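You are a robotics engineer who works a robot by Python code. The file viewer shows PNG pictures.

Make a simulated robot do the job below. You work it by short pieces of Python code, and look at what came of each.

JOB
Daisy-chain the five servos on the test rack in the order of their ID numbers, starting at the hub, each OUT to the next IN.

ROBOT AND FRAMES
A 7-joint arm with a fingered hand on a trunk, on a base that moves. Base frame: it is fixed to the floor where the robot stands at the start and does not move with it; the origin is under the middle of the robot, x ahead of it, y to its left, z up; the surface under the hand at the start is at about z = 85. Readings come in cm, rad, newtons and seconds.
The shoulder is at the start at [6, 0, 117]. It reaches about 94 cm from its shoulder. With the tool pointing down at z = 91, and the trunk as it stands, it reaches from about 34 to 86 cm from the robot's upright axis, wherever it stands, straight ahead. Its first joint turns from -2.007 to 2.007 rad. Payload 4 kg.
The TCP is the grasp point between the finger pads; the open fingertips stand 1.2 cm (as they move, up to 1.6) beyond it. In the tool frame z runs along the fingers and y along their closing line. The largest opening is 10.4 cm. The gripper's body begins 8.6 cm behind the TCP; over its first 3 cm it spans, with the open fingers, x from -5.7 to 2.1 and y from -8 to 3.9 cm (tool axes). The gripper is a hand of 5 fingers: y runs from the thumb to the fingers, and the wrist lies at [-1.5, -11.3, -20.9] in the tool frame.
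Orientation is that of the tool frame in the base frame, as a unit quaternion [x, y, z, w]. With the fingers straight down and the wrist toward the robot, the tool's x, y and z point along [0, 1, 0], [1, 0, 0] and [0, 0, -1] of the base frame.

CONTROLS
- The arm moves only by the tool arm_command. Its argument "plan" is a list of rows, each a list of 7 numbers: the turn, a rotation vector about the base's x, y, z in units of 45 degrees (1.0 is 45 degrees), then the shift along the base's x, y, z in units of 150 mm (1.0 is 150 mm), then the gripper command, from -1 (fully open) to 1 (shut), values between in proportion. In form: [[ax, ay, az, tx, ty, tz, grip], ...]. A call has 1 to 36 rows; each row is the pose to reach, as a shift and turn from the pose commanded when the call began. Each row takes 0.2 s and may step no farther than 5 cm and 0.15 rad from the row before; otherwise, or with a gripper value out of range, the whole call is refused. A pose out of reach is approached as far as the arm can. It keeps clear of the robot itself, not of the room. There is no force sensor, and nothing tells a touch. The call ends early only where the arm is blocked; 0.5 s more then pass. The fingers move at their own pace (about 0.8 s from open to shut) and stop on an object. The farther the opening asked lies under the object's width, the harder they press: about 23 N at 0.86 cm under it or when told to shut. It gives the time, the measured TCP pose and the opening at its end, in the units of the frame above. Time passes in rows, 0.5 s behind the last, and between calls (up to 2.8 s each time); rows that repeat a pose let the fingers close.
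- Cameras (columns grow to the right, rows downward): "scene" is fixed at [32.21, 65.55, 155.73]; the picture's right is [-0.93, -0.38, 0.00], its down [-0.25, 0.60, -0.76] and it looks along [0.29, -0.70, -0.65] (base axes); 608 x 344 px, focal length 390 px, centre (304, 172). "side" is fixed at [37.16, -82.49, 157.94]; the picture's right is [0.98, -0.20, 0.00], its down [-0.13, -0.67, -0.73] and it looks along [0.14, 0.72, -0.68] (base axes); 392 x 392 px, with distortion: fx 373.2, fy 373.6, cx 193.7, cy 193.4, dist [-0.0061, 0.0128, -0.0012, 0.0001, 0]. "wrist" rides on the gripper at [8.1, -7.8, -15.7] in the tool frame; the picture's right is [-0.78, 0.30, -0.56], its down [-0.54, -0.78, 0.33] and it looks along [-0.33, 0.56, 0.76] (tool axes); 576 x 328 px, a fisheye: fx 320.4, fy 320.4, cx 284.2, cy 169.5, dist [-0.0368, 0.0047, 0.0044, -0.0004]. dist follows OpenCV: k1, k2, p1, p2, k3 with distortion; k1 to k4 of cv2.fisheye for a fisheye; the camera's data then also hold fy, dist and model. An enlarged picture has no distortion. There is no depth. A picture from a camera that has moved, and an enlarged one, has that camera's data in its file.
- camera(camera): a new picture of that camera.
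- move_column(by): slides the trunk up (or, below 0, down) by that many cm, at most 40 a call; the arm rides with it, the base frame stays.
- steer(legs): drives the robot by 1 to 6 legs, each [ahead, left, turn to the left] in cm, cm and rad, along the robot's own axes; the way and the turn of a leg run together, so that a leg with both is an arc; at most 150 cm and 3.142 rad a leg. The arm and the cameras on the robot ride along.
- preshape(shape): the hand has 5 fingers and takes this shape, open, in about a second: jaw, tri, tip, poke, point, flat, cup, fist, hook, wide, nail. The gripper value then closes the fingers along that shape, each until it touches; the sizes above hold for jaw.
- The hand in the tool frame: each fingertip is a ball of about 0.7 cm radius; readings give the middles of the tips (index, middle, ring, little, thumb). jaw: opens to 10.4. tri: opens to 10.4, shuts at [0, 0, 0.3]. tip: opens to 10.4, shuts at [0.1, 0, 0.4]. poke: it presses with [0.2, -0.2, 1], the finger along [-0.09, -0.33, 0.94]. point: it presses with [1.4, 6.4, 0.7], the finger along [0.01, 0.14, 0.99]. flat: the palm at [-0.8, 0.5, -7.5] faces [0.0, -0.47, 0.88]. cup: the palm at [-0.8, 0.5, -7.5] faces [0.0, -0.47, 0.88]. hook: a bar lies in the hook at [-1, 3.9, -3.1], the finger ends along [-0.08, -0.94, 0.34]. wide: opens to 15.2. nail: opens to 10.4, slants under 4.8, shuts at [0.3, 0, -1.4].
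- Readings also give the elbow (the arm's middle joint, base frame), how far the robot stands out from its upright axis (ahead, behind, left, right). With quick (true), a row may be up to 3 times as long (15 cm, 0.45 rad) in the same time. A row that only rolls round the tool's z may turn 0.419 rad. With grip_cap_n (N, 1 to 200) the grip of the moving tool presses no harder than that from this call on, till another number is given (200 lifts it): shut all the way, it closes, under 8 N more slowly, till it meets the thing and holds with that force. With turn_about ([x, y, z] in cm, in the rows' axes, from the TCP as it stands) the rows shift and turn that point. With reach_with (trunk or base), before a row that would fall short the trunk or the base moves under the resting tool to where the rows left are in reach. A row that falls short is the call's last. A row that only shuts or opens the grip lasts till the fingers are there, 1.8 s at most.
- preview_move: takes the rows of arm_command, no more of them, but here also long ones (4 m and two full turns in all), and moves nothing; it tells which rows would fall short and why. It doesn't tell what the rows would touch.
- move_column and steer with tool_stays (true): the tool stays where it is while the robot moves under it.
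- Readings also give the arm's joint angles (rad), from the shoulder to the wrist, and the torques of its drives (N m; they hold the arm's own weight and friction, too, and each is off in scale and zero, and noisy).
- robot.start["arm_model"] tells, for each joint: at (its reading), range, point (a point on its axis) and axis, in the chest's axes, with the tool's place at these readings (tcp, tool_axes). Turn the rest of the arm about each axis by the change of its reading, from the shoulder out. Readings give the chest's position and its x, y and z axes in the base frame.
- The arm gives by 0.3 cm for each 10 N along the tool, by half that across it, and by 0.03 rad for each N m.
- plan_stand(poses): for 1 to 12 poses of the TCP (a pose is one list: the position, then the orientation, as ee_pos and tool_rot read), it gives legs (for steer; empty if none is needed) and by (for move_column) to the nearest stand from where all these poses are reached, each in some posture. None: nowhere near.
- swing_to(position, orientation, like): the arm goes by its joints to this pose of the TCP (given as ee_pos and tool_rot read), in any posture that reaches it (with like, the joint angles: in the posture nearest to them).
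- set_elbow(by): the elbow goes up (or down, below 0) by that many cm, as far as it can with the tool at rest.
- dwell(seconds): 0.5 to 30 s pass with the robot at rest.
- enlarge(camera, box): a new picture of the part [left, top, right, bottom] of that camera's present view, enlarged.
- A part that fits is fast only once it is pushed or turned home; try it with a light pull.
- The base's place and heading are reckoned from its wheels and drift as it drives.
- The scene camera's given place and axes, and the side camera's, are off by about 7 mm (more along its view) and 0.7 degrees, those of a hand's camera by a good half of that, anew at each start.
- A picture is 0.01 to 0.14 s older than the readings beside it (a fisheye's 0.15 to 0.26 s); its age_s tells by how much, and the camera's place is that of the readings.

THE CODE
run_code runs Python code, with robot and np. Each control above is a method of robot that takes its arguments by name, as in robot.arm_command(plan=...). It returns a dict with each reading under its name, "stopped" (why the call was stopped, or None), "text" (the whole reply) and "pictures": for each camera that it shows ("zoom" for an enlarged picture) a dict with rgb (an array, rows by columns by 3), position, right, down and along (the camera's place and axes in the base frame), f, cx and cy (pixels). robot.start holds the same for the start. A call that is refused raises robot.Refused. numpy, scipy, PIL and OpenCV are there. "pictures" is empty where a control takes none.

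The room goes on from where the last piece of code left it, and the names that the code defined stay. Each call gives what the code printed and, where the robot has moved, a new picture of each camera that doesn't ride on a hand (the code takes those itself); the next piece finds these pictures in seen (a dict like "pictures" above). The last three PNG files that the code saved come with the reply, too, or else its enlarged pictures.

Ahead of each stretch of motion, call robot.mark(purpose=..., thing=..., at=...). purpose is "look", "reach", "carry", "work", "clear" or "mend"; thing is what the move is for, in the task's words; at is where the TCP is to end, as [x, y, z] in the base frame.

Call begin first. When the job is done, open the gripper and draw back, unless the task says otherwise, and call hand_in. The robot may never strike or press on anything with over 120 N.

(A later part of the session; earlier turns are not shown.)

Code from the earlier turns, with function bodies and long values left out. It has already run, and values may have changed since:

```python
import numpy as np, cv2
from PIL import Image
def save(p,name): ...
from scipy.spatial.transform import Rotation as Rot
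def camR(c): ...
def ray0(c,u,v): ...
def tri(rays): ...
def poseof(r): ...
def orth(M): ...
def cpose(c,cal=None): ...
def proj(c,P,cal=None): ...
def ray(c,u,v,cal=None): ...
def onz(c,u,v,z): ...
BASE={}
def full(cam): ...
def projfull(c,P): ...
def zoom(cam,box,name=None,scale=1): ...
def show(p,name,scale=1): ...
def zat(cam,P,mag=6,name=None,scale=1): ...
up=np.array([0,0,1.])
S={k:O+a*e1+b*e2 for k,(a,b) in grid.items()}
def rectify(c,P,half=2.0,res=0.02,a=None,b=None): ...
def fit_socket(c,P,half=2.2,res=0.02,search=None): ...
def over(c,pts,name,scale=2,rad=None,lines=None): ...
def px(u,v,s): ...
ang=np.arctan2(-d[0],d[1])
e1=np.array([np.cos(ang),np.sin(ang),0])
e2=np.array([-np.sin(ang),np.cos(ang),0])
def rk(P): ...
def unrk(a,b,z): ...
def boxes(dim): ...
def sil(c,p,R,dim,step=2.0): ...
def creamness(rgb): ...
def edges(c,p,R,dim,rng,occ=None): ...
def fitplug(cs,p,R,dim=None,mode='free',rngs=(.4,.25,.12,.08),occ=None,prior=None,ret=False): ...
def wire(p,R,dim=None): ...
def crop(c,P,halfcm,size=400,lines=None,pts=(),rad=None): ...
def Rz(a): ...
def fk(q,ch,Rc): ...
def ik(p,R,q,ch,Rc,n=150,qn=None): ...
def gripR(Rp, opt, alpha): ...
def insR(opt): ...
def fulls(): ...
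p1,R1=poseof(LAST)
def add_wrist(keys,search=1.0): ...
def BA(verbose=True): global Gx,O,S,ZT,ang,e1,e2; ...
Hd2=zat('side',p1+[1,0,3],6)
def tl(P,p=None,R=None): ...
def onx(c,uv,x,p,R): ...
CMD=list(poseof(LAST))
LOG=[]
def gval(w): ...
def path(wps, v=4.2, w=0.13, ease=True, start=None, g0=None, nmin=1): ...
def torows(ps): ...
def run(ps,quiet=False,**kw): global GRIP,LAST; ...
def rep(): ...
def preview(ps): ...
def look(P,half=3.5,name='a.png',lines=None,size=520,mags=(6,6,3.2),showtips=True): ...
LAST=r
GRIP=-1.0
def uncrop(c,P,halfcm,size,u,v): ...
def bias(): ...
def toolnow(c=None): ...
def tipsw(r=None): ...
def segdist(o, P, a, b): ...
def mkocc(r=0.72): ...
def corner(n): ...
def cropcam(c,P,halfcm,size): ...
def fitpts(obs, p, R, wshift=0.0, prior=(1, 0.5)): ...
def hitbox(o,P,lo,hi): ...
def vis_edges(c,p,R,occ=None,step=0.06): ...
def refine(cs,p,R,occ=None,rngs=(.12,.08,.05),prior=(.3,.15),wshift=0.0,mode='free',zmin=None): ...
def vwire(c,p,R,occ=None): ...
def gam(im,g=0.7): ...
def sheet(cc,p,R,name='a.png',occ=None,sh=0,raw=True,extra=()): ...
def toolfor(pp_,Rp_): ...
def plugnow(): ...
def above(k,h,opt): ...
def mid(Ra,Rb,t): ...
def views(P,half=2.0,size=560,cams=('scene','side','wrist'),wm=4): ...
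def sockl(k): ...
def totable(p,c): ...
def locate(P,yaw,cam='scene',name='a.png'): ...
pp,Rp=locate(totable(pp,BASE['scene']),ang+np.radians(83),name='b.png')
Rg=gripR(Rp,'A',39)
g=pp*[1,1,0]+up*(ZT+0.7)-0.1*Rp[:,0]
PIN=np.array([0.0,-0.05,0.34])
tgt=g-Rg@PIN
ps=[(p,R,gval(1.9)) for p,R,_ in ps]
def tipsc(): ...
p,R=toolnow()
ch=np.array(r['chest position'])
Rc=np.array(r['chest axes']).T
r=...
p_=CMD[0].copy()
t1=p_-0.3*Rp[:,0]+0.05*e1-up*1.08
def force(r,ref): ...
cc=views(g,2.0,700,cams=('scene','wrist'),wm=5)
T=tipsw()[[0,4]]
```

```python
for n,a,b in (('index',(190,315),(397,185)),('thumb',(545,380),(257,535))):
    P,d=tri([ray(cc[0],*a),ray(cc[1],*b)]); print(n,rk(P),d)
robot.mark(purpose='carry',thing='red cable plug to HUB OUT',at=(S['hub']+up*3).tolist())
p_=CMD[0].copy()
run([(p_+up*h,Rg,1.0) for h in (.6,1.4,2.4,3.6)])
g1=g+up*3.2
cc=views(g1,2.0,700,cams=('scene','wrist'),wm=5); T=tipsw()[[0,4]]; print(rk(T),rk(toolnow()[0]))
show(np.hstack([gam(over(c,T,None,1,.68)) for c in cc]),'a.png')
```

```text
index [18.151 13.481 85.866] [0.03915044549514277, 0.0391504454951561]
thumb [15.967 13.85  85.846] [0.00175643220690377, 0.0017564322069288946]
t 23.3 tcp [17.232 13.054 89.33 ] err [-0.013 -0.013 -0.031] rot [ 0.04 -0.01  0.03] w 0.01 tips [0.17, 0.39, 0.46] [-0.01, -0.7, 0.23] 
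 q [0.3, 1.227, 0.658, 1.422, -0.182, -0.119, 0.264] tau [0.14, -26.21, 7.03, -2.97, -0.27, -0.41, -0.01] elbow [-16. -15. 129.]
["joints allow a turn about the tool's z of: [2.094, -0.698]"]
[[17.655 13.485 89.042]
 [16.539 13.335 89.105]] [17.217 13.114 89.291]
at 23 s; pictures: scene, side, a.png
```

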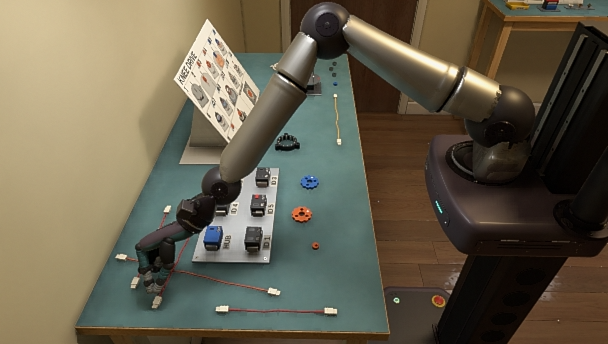

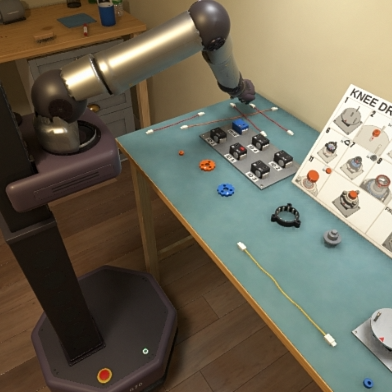

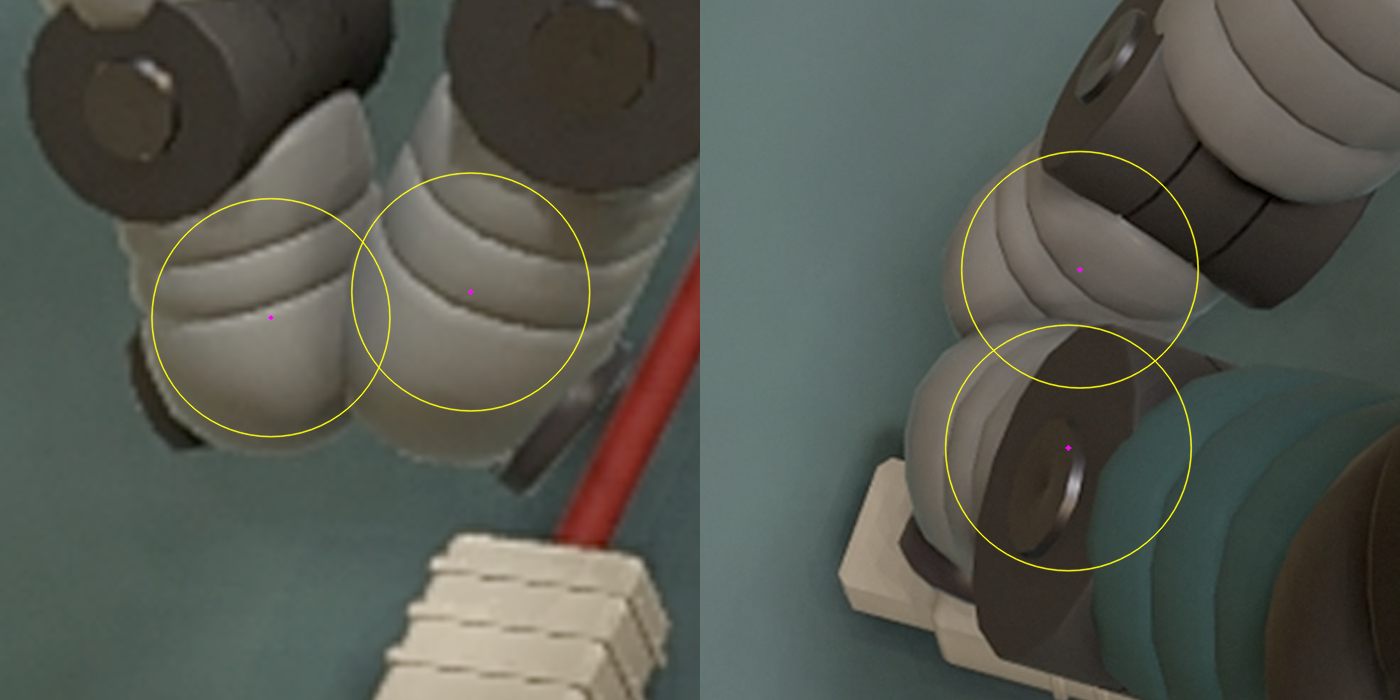

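```python
import os,glob
fs=sorted(glob.glob('*.png'),key=os.path.getmtime); print(len(fs),fs[-130:])
im=Image.open(fs[-3]); print(im.info)
```

```text
6 ['z1.png', 'z2.png', 'w0.png', 'c.png', 'b.png', 'a.png']
{}
at 23 s; pictures: none, as the robot has not moved
```

```python
for r in LOG: print(r['shape'],r['fingertips'])
tn=np.array(LOG[0]['fingertips'])@R1.T+p1
over(Hd2,tn,'a.png',2.5,.6)
fulls(); p,R=toolnow()
c1=zat('scene',p+R@[-3,0,-4],6); over(c1,tipsw(),'b.png',2,.6)
c2=zat('side',p+R@[0,-2,-8],5); over(c2,tipsw(),'c.png',2.5,.6)
```

```text
nail [[0.29, 2.1, -1.45], [-0.9, -0.38, -4.67], [-2.55, -0.78, -5.57], [-3.58, -0.73, -6.18], [0.22, -2.08, -1.52]]
tip [[-0.05, 1.63, 0.45], [-0.75, -0.41, -4.69], [-2.55, -0.78, -5.57], [-3.7, -0.82, -6.12], [-0.03, -2.05, 0.29]]
tip [[-0.02, 1.28, 0.49], [-0.75, -0.41, -4.69], [-2.53, -0.7, -5.47], [-3.7, -0.82, -6.12], [-0.02, -1.11, 0.35]]
tip [[0.11, 0.95, 0.53], [-0.79, -0.35, -5.79], [-2.5, -0.55, -6.49], [-3.62, -0.61, -6.93], [0.0, -1.1, 0.28]]
tip [[0.22, 0.37, 0.38], [-0.97, -0.3, -5.45], [-2.55, -0.6, -6.22], [-3.66, -0.72, -6.64], [-0.32, -0.57, 0.29]]
tip [[0.0, 1.59, 0.35], [-0.89, -0.28, -4.72], [-2.47, -0.65, -5.48], [-3.57, -0.74, -6.13], [0.01, -1.82, 0.28]]
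tip [[-0.01, 1.0, 0.43], [-0.97, -0.28, -5.29], [-2.48, -0.59, -6.03], [-3.57, -0.67, -6.53], [0.22, -1.31, 0.34]]
tip [[0.17, 0.39, 0.46], [-0.97, -0.28, -5.29], [-2.42, -0.59, -5.95], [-3.57, -0.67, -6.53], [-0.01, -0.7, 0.23]]
at 23 s; pictures: a.png, b.png, c.png
```

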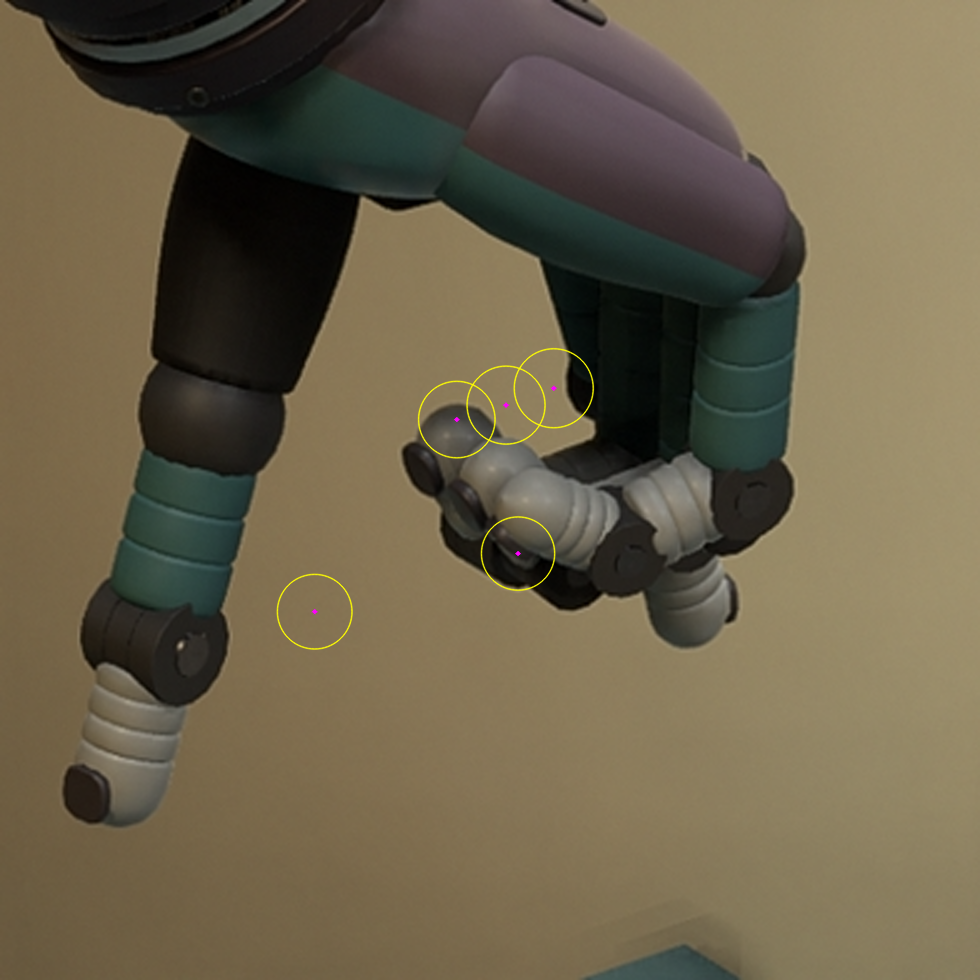

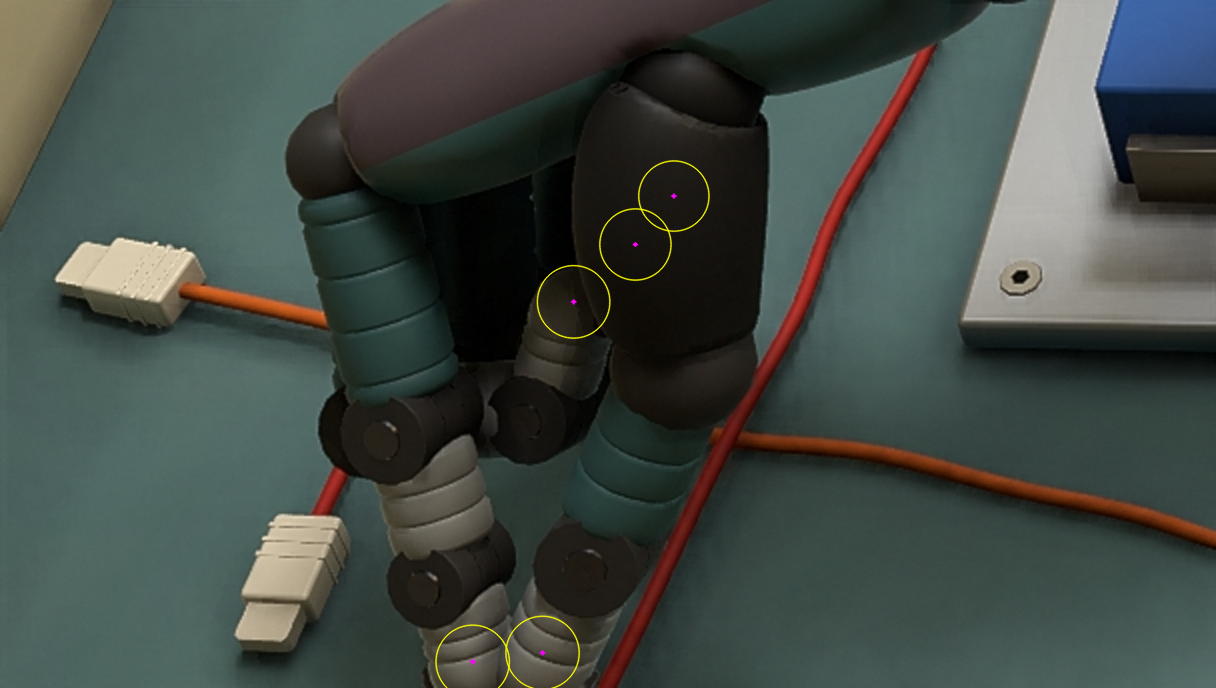

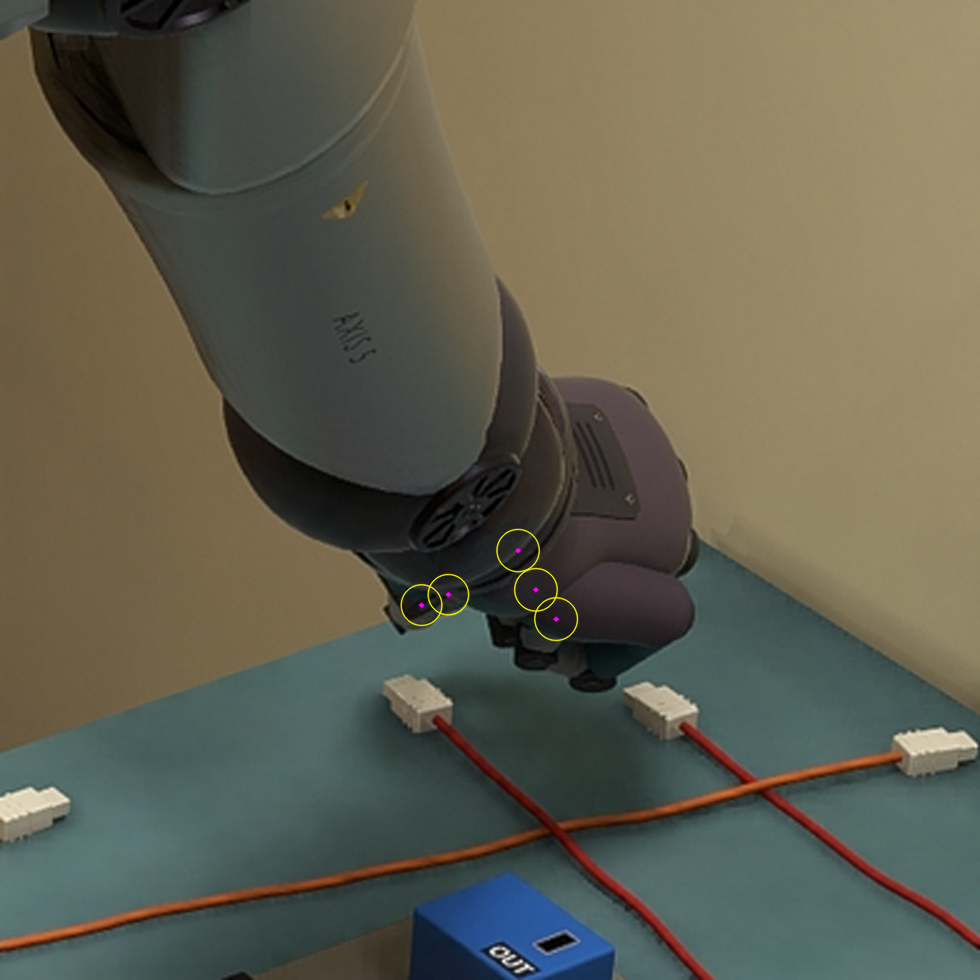

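```python
pp,Rp=locate(pp,ang+np.radians(83),name=None)
Rg=gripR(Rp,'A',28); BALL=np.array([0.25,0,-1.48])
g=pp*[1,1,0]+up*(ZT+0.94)-0.4*Rp[:,0]; tgt=g-Rg@BALL
robot.mark(purpose='mend',thing='red cable for HUB OUT (take it with the nail pinch)',at=tgt.tolist())
r=robot.preshape(shape='nail'); LAST=r; GRIP=-1.0
ps=path([(tgt+up*3.0,mid(CMD[1],Rg,.7),1),(tgt+up*1.2,Rg,1)],nmin=6); ps=[(p,R,gval(2.2)) for p,R,_ in ps]
run(ps,grip_cap_n=12)
cc=views(g+up*.6,3.0,520,wm=3.3); T=tipsw()[[0,4]]; print(rk(T),LAST['fingertips'])
show(np.hstack([gam(over(c,T,None,1,.68,wire(pp,Rp))) for c in cc]),'a.png')
p,R=toolnow(); c2=zat('side',p+R@[0,-2,-4],6); over(c2,tipsw(),'c.png',2.5,.6)
```

```text
plug [17.131 13.702 85.377] yaw 83.4 {'n': [183], 'med': 0.008, 'shift': array([0., 0., 0.])}
t 26.0 tcp [17.057 13.649 85.65 ] err [-0.082 -0.127 -0.043] rot [-0.1  -0.16 -0.13] w 2.48 tips [0.33, 1.79, -1.5] [0.24, -1.95, -1.6] 
 q [0.028, 1.171, 0.344, 1.372, -0.037, -0.115, 0.298] tau [-0.75, -26.12, 3.19, -4.08, -0.02, -0.57, 0.05] elbow [-15.  -7. 131.]
["joints allow a turn about the tool's z of: [1.92, -1.92]"]
[[18.744 13.221 87.184]
 [15.015 13.535 87.226]] [[0.33, 1.79, -1.5], [-0.94, -0.42, -4.77], [-2.52, -0.67, -5.58], [-3.6, -0.84, -6.36], [0.24, -1.95, -1.6]]
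at 26 s; pictures: scene, side, a.png, c.png
```

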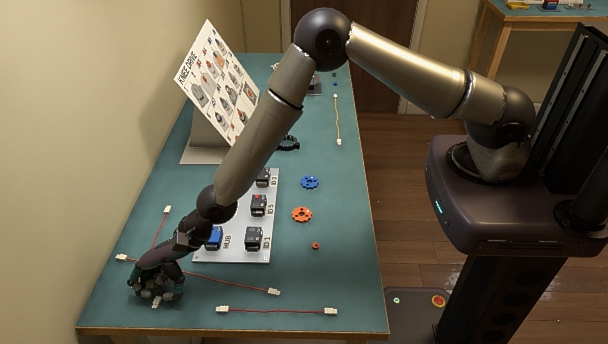

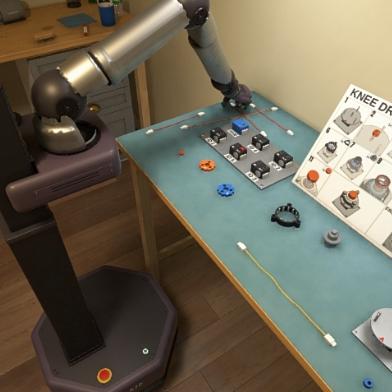

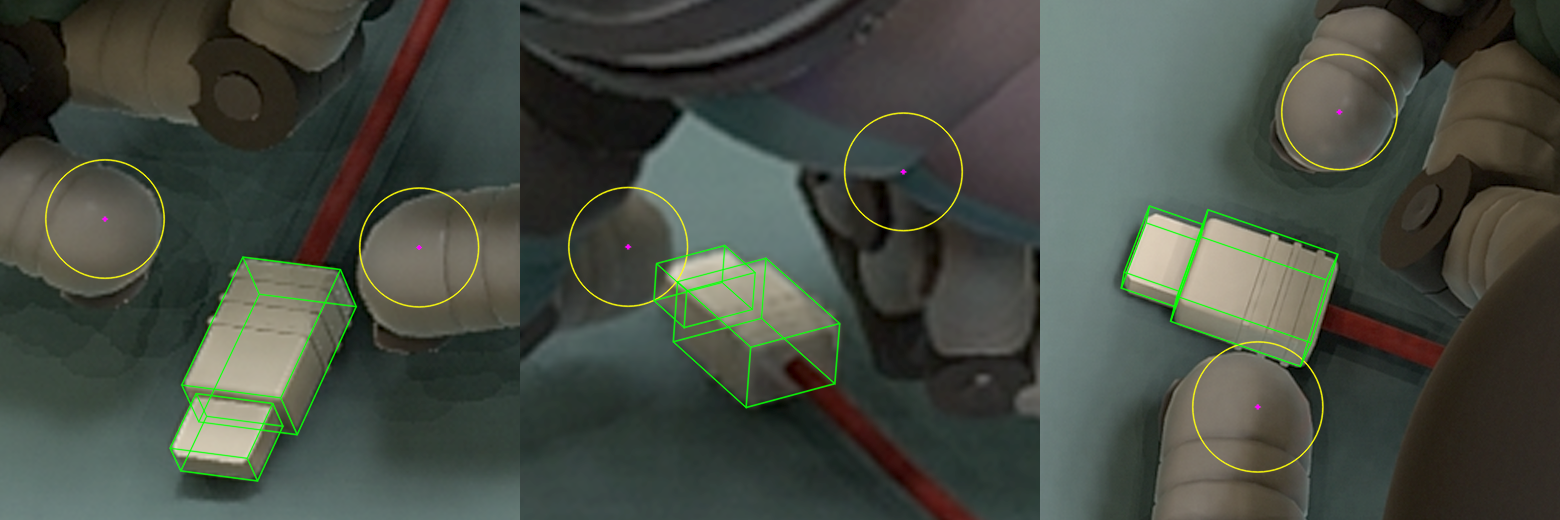

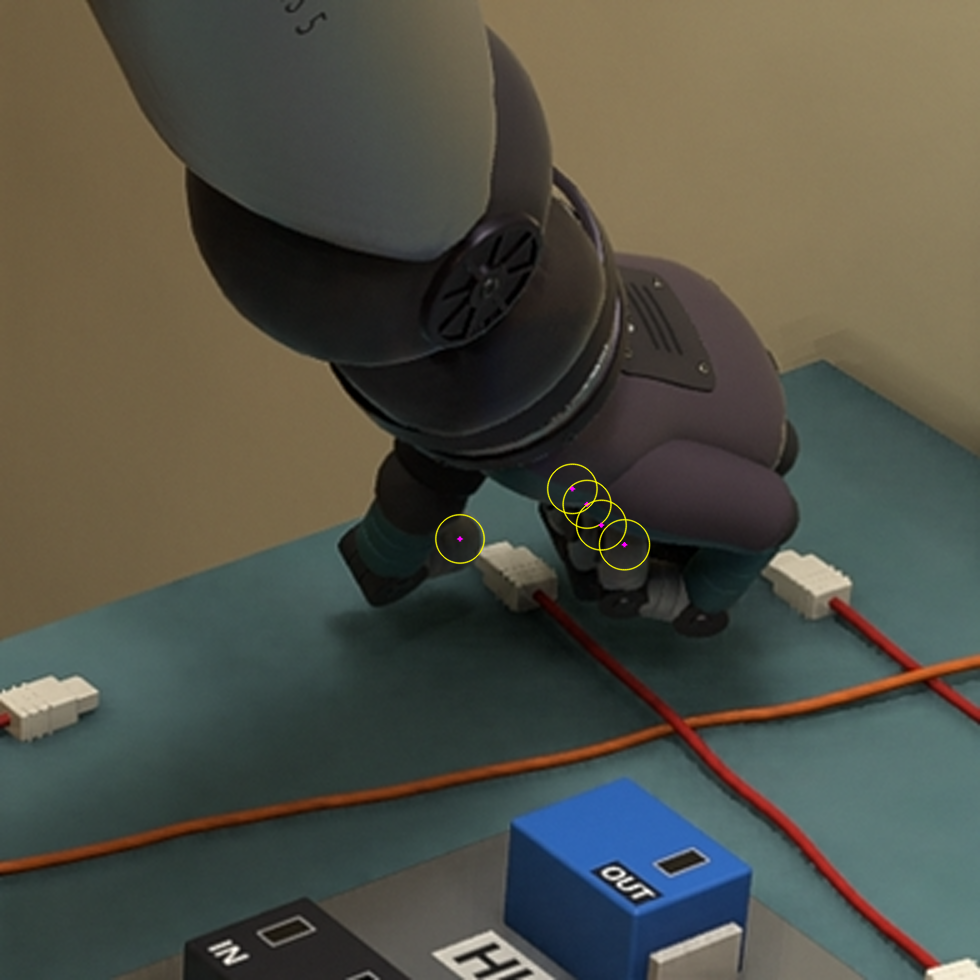

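```python
Ts=[]
for n,a,b in (('index',(100,232),(295,113)),('thumb',(425,266),(200,420))):
    P,d=tri([ray(cc[0],*a),ray(cc[2],*b)]); Ts.append(P); print(n,rk(P),d,(P-CMD[0])@CMD[1])
m=(Ts[0]+Ts[1])/2; dl=g-m; print(dl@Rp)
t1=CMD[0]+dl-up*0.08; ref=LAST
run([(CMD[0]*.3+t1*.7,Rg,GRIP),(t1,Rg,GRIP),(t1,Rg,1.0)],grip_cap_n=12)
print('F',force(LAST,ref))
cc=views(g,2.0,700,cams=('scene','wrist'),wm=5); T=tipsw()[[0,4]]; print(rk(T),rk(toolnow()[0]))
show(np.hstack([gam(over(c,T,None,1,.68,wire(pp,Rp))) for c in cc]),'a.png')
```

```text
index [18.856 13.241 86.936] [0.0019951455149811903, 0.0019951455149773653] [ 0.289  1.766 -1.255]
thumb [14.915 13.677 87.061] [0.02325834440435263, 0.023258344404362936] [ 0.33  -2.198 -1.374]
[-0.13  -0.216 -1.082]
t 28.0 tcp [17.364 13.636 84.53 ] err [ 0.025  0.015 -0.001] rot [-0.09 -0.14 -0.2 ] w 0.8 tips [0.24, 0.99, -1.4] [0.29, -1.34, -1.64] 
 q [0.035, 1.203, 0.351, 1.351, -0.047, -0.122, 0.293] tau [-0.34, -26.84, 3.56, -3.81, -0.14, -0.56, 0.03] elbow [-15.  -7. 129.]
["joints allow a turn about the tool's z of: [1.92, -1.047]"]
F [ 2.1  0.9 -2.3]
[[18.225 13.177 85.878]
 [15.903 13.384 86.107]] [17.298 13.734 84.526]
at 28 s; pictures: scene, side, a.png
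```

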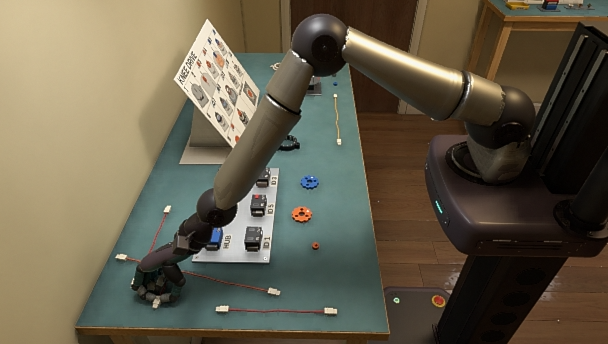

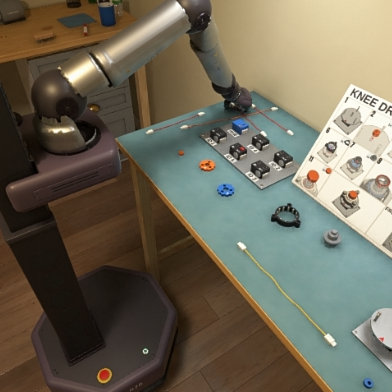

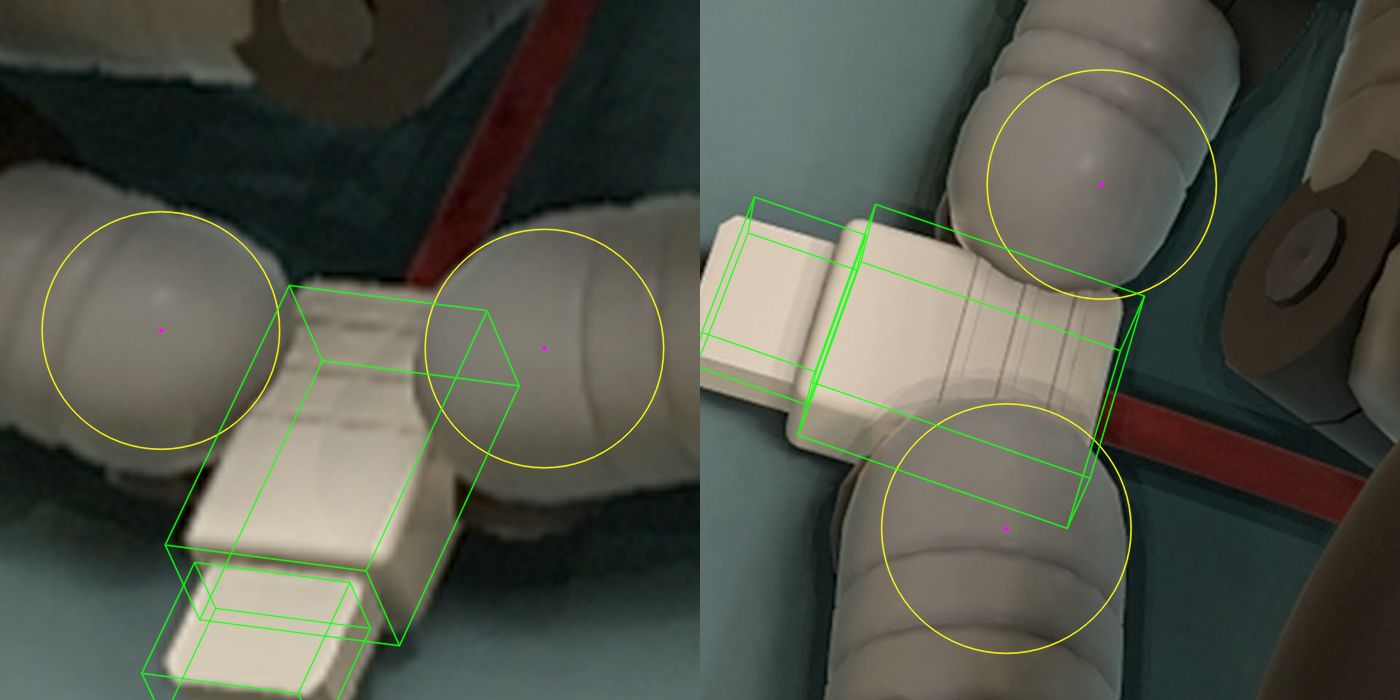

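```python
p_=CMD[0].copy()
run([(p_+up*h,Rg,1.0) for h in (.12,.24,.36,.48,.55)])
print('F',force(LAST,ref))
cc=views(g+up*.4,2.0,700,cams=('scene','wrist'),wm=5); T=tipsw()[[0,4]]; print(rk(T),rk(toolnow()[0]))
show(np.hstack([gam(over(c,T,None,1,None,wire(pp,Rp))) for c in cc]),'a.png')
```

```text
t 29.5 tcp [17.285 13.763 85.11 ] err [-0.054  0.142  0.029] rot [-0.1  -0.16 -0.13] w 0.59 tips [0.44, 0.98, -1.24] [0.31, -1.31, -1.56] 
 q [0.035, 1.187, 0.349, 1.358, -0.044, -0.117, 0.295] tau [0.05, -27.49, 3.71, -3.7, -0.16, -0.47, 0.01] elbow [-15.  -7. 130.]
["joints allow a turn about the tool's z of: [1.92, -1.92]"]
F [ 3.7  1.8 -4.2]
[[18.172 13.376 86.429]
 [15.867 13.384 86.647]] [17.224 13.682 85.126]
at 30 s; pictures: scene, side, a.png
```

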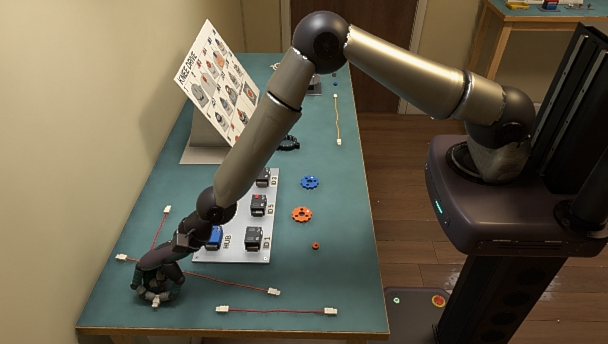

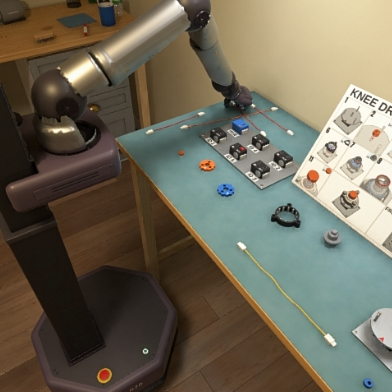

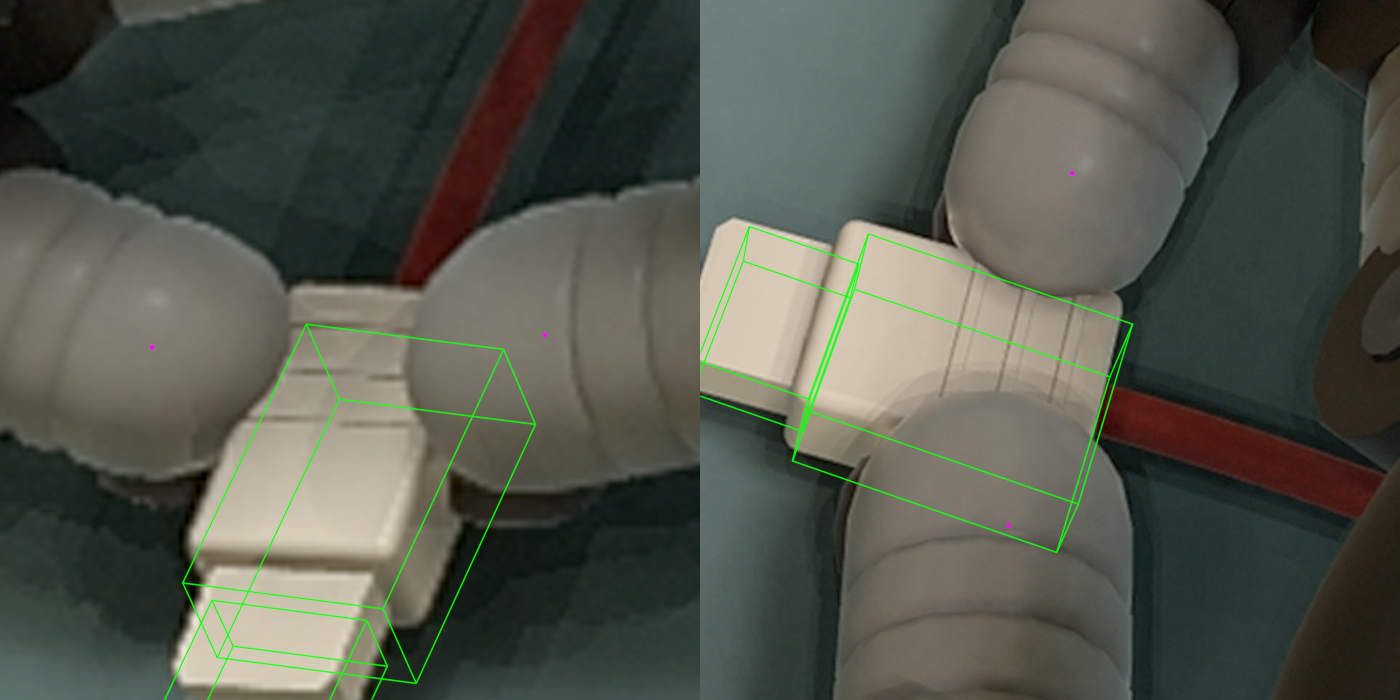

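```python
cw0=cc[1]
p_=CMD[0].copy()
run([(p_+up*h,Rg,1.0) for h in np.linspace(.2,2.0,10)])
cc=views(g+up*2.4,2.0,700,cams=('scene','wrist'),wm=5); T=tipsw()[[0,4]]; print(rk(T),rk(toolnow()[0]))
show(np.hstack([gam(c['rgb']) for c in cc]),'a.png')
```

```text
t 31.9 tcp [17.351 13.63  87.02 ] err [ 0.012  0.009 -0.061] rot [-0.1  -0.16 -0.13] w 0.58 tips [0.44, 0.98, -1.24] [0.31, -1.31, -1.56] 
 q [0.031, 1.141, 0.344, 1.379, -0.031, -0.094, 0.3] tau [-0.36, -27.28, 3.49, -4.02, -0.08, -0.46, 0.05] elbow [-16.  -7. 132.]
["joints allow a turn about the tool's z of: [1.92, -1.92]"]
[[18.16  13.302 88.327]
 [15.855 13.31  88.543]] [17.213 13.607 87.022]
at 32 s; pictures: scene, side, a.png
```

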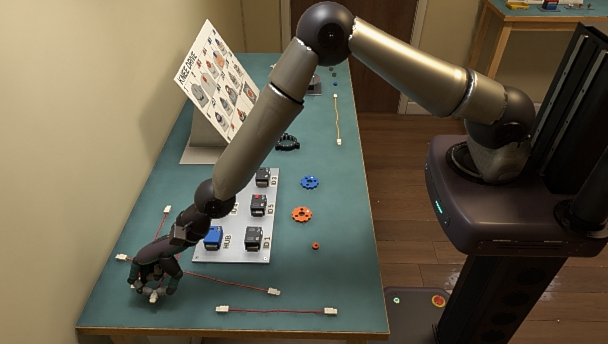

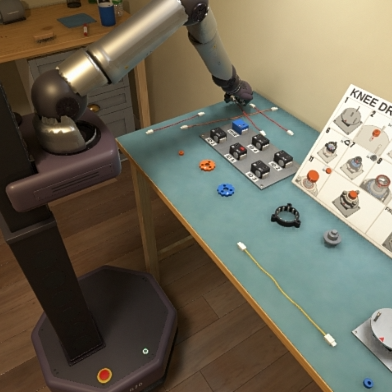

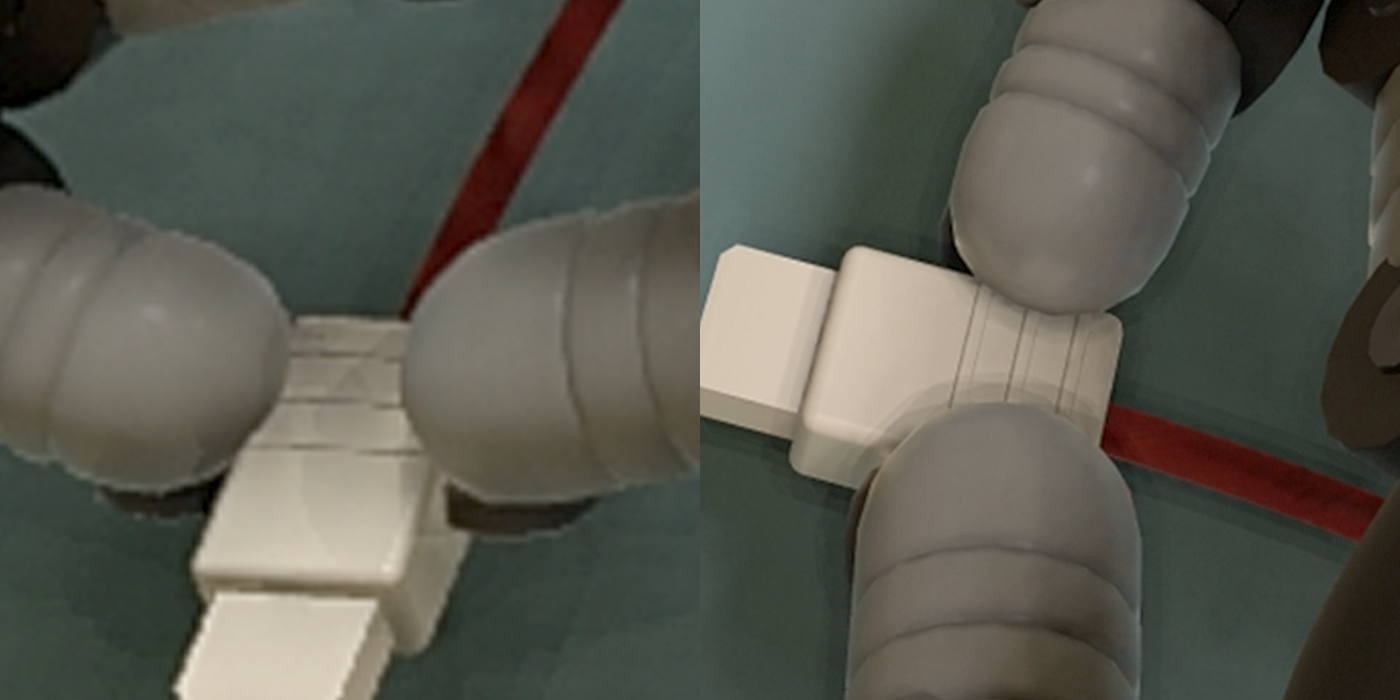

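```python
def mkocc(r=0.72):
    p,R=toolnow(); f=np.array(LAST['fingertips']); i,t=f[0]+[0,0,.1],f[4]+[0,0,.1]
    caps=[(i,i+[0,1.5,-1.0],r),(t,t+[0,-2.2,0],r+.08),(t+[0,-2.2,0],t+[0.4,-2.0,-3.2],r+.2),(i+[0,.2,.6],i+[0,.2,.6],.42),(t+[0,0,.55],t+[0,0,.55],.45)]
    caps=[(R@a+p,R@b+p,rr) for a,b,rr in caps]
    return lambda o,P:any(segdist(o,P,a,b)<rr for a,b,rr in caps)
g1=pp+up*2.55
cc=views(g1,2.0,520,wm=4.5); occ=mkocc()
ph,Rh,i=refine(cc,g1,Rp,occ,rngs=(.25,.15,.1,.06),wshift=.08); print(rk(ph),np.degrees(Rot.from_matrix(Rp.T@Rh).as_rotvec()),i,(ph-CMD[0])@CMD[1])
sheet(cc,ph,Rh,occ=occ,sh=i['shift'])
```

```text
[17.015 13.811 87.758] [-1.023  1.316  3.977] {'n': [139, 53, 71], 'med': 0.007, 'shift': array([-0.048, -0.087,  0.382])} [ 0.452 -0.343 -0.527]
at 32 s; pictures: a.png
```

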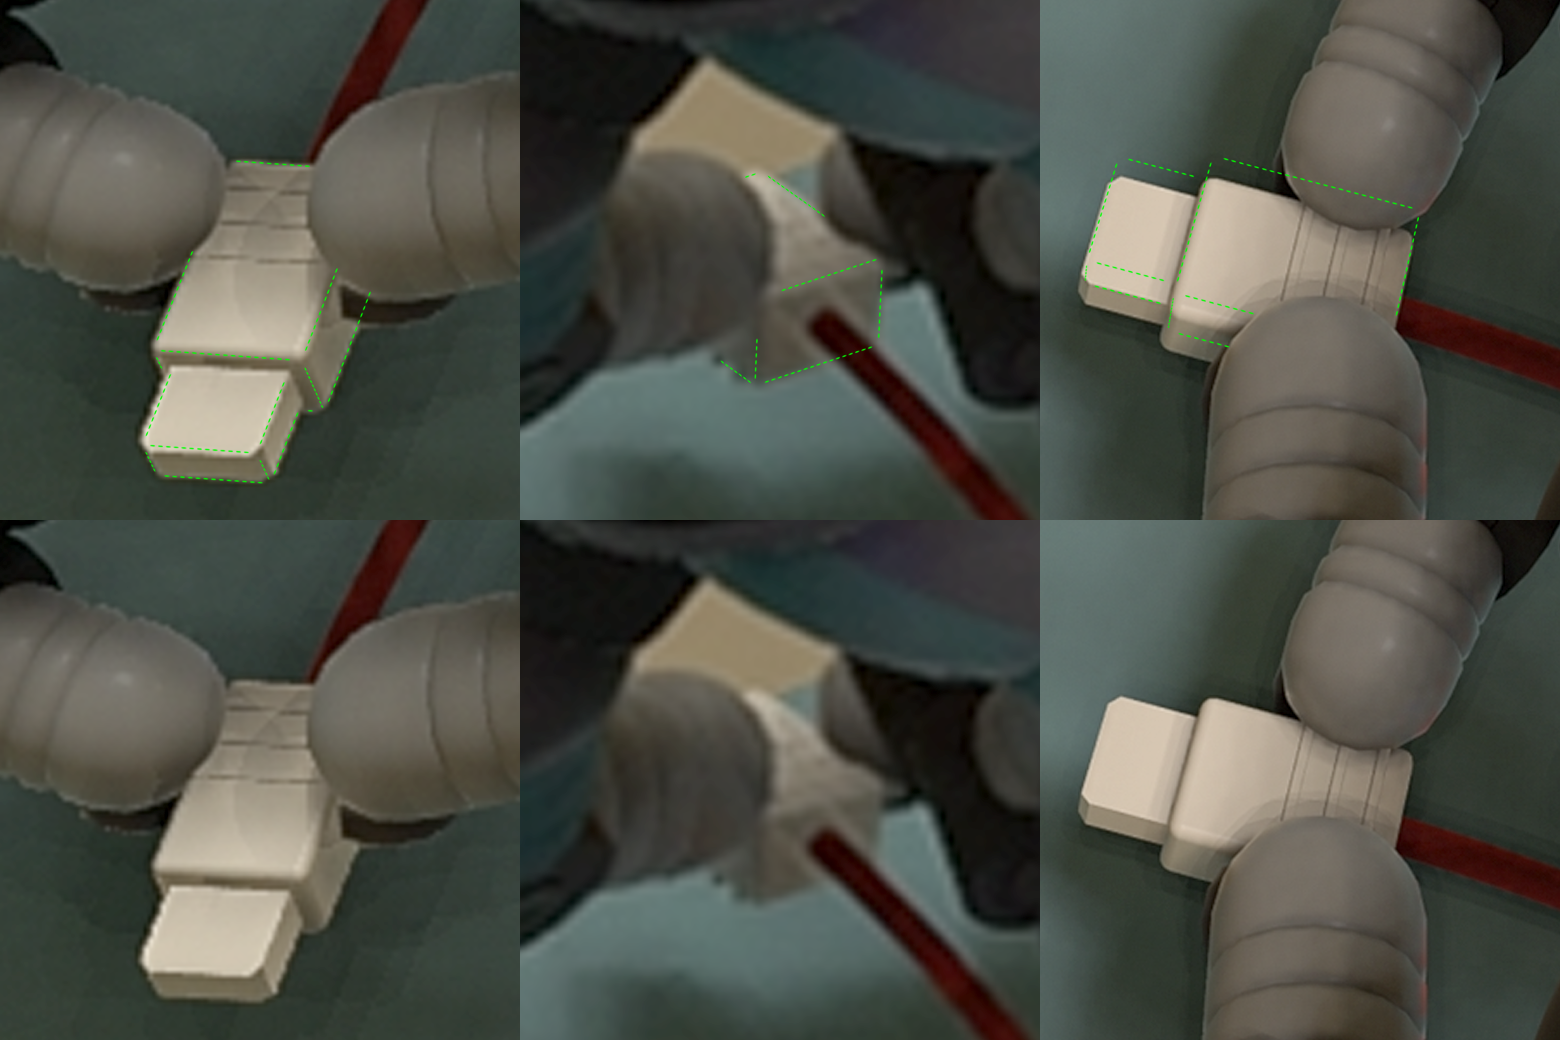

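```python
HELD=[(ph-CMD[0])@CMD[1],CMD[1].T@Rh]
def W(a,b,h,yaw,pitch=0,g=1.0):
    Rp_=Rz(ang+np.radians(yaw))@Rot.from_rotvec([0,np.radians(pitch),0]).as_matrix()
    return (*toolfor(unrk(a,b,ZT+h),Rp_),g)
ps=path([W(17,7,14,92),W(15,2,26,105),W(2,4,28,130),W(-13,7,26,150)],v=3.6); print(len(ps)); preview(ps)
robot.mark(purpose='carry',thing='red cable to ID 1 IN',at=(S['1in']+up*3).tolist())
run(ps)
fulls(); zoom('scene',[200,130,400,320],'a.png',2); zoom('side',[110,40,260,190],'b.png',2)
```

```text
17
every row is in reach
fingertips at the last pose, as now bent (base frame): [[50.7, 20.9, 111.7], [53.8, 19.2, 115.1], [55.4, 18.5, 114.8], [56.7, 18.2, 114.7], [50.4, 18.7, 111.8]]
t 35.8 tcp [-12.705   7.188 110.31 ] err [-0.003 -0.009  0.02 ] rot [ 0.16  0.08 -0.03] w 0.58 tips [0.44, 0.98, -1.24] [0.36, -1.39, -1.5] 
 q [1.084, 0.86, 1.429, 1.941, -0.105, 0.848, -0.56] tau [-0.67, -13.67, 7.1, -3.58, 0.71, -0.08, 0.01] elbow [-35. -29. 140.]
["joints allow a turn about the tool's z of: [3.316, -2.094]"]
at 36 s; pictures: scene, side, a.png, b.png
```

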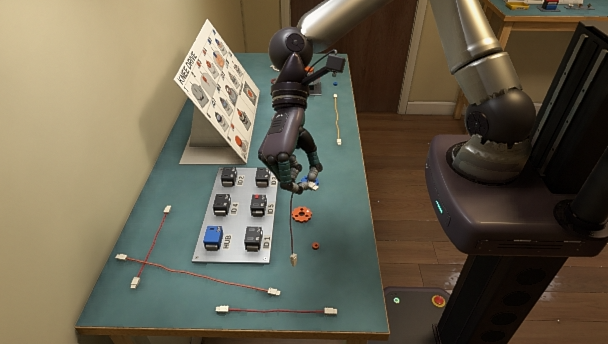

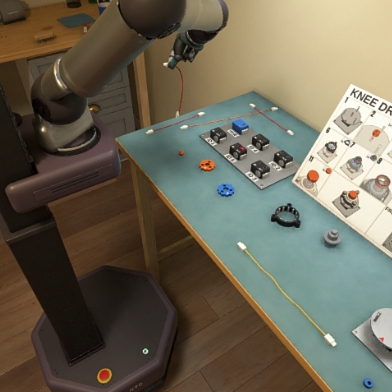

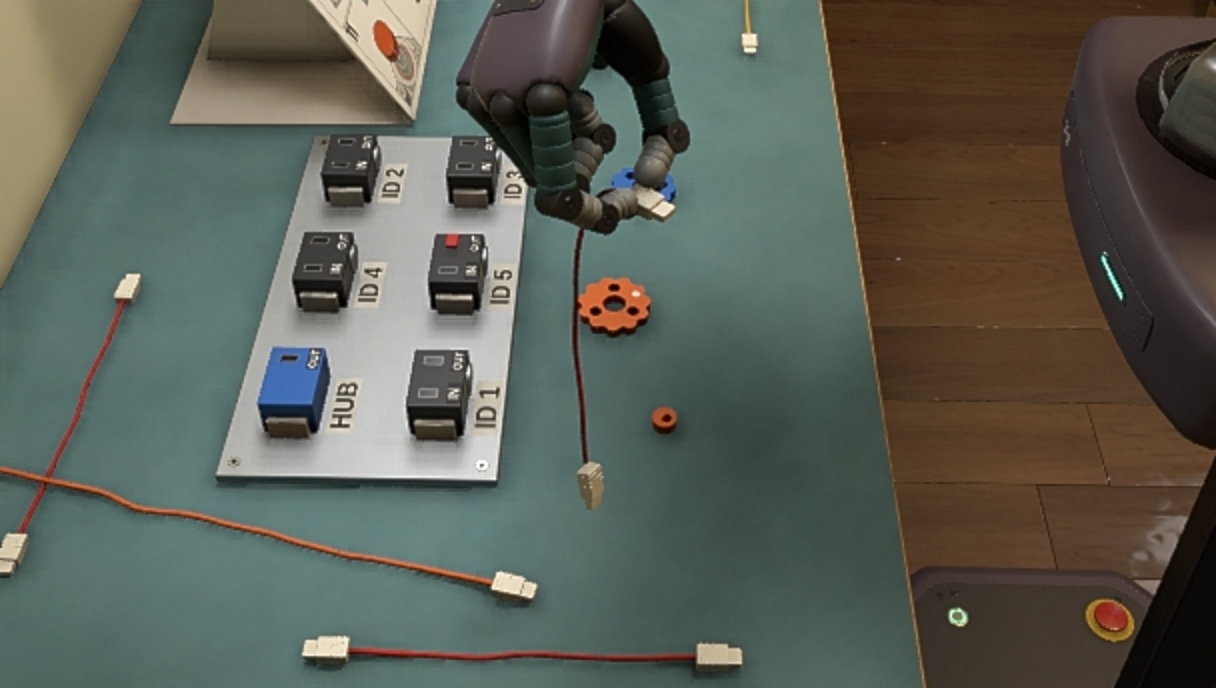

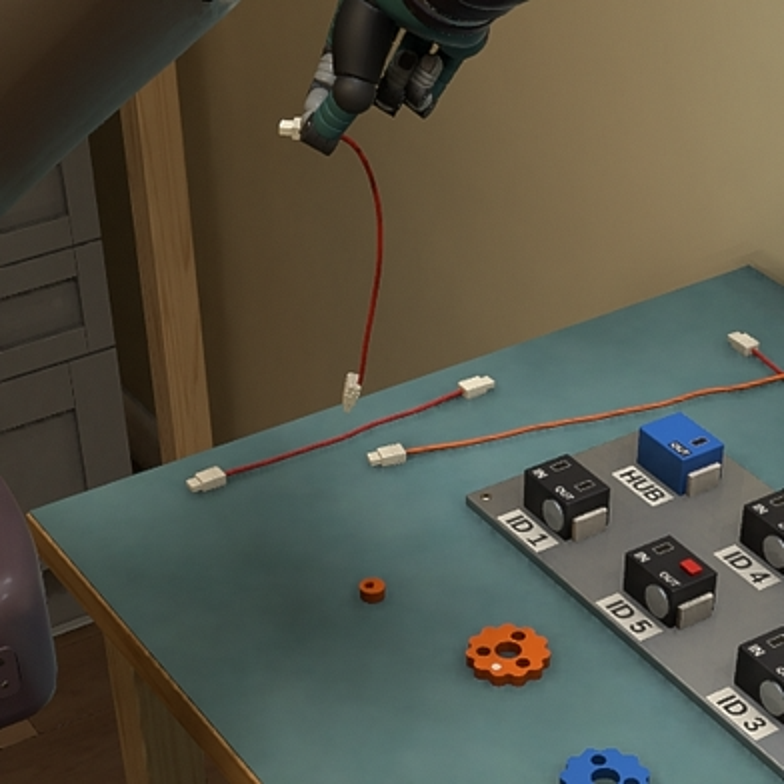

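```python
fulls(); a_=zoom('scene',[200,130,400,320]); b_=zoom('side',[110,40,260,190])
P,d=tri([ray(a_,*px(591,483,2)),ray(b_,*px(352,390,2))]); print(rk(P),d)
cc=views(P,2.5,520,cams=('scene','side')); show(np.hstack([c['rgb'] for c in cc]),'a.png')
print(rk(plugnow()[0]))
```

```text
[-9.962  9.133 92.632] [0.36416107034346507, 0.36416107034344575]
[-13.      7.    110.977]
at 39 s; pictures: a.png
```

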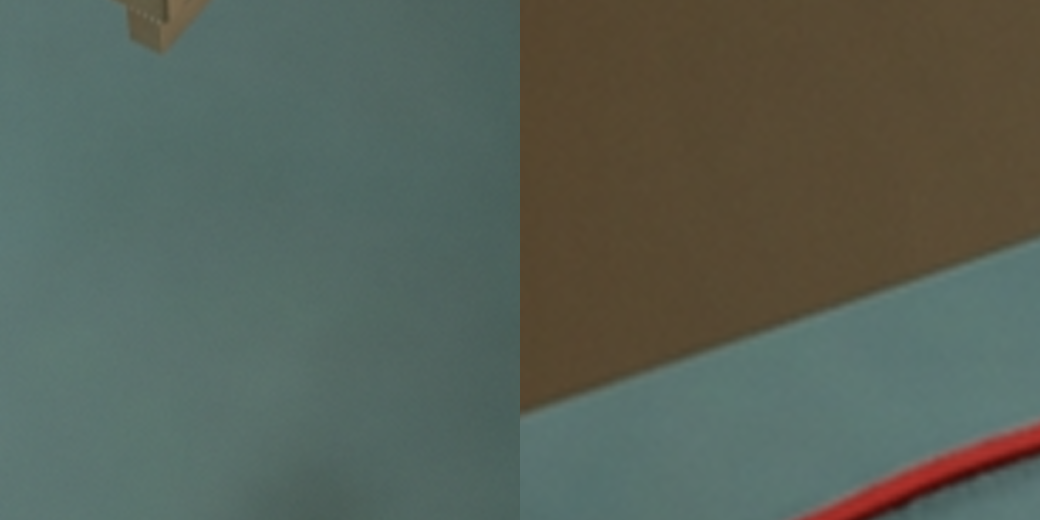

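```python
def hangpos(P0,name=None,half=7):
    fulls(); cs=[zat('scene',P0,4),zat('side',P0,4)]; rays=[]; ims=[]
    for c in cs:
        cc_=cropcam(c,P0,half,560); ims.append(cc_['rgb'])
    if name: show(np.hstack(ims),name)
    return [cropcam(c,P0,half,560) for c in cs]
P0=unrk(-9.5,5,92.5); hc=hangpos(P0,'a.png')
```

```text
at 39 s; pictures: a.png
```

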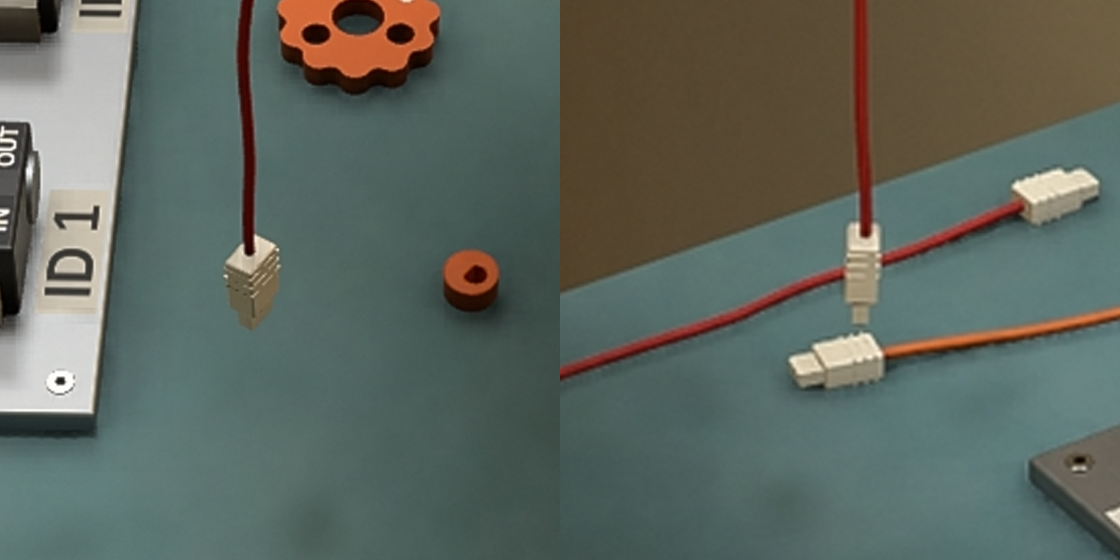

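```python
hc2=hangpos(P0,'b.png')
```

```text
at 39 s; pictures: b.png
```

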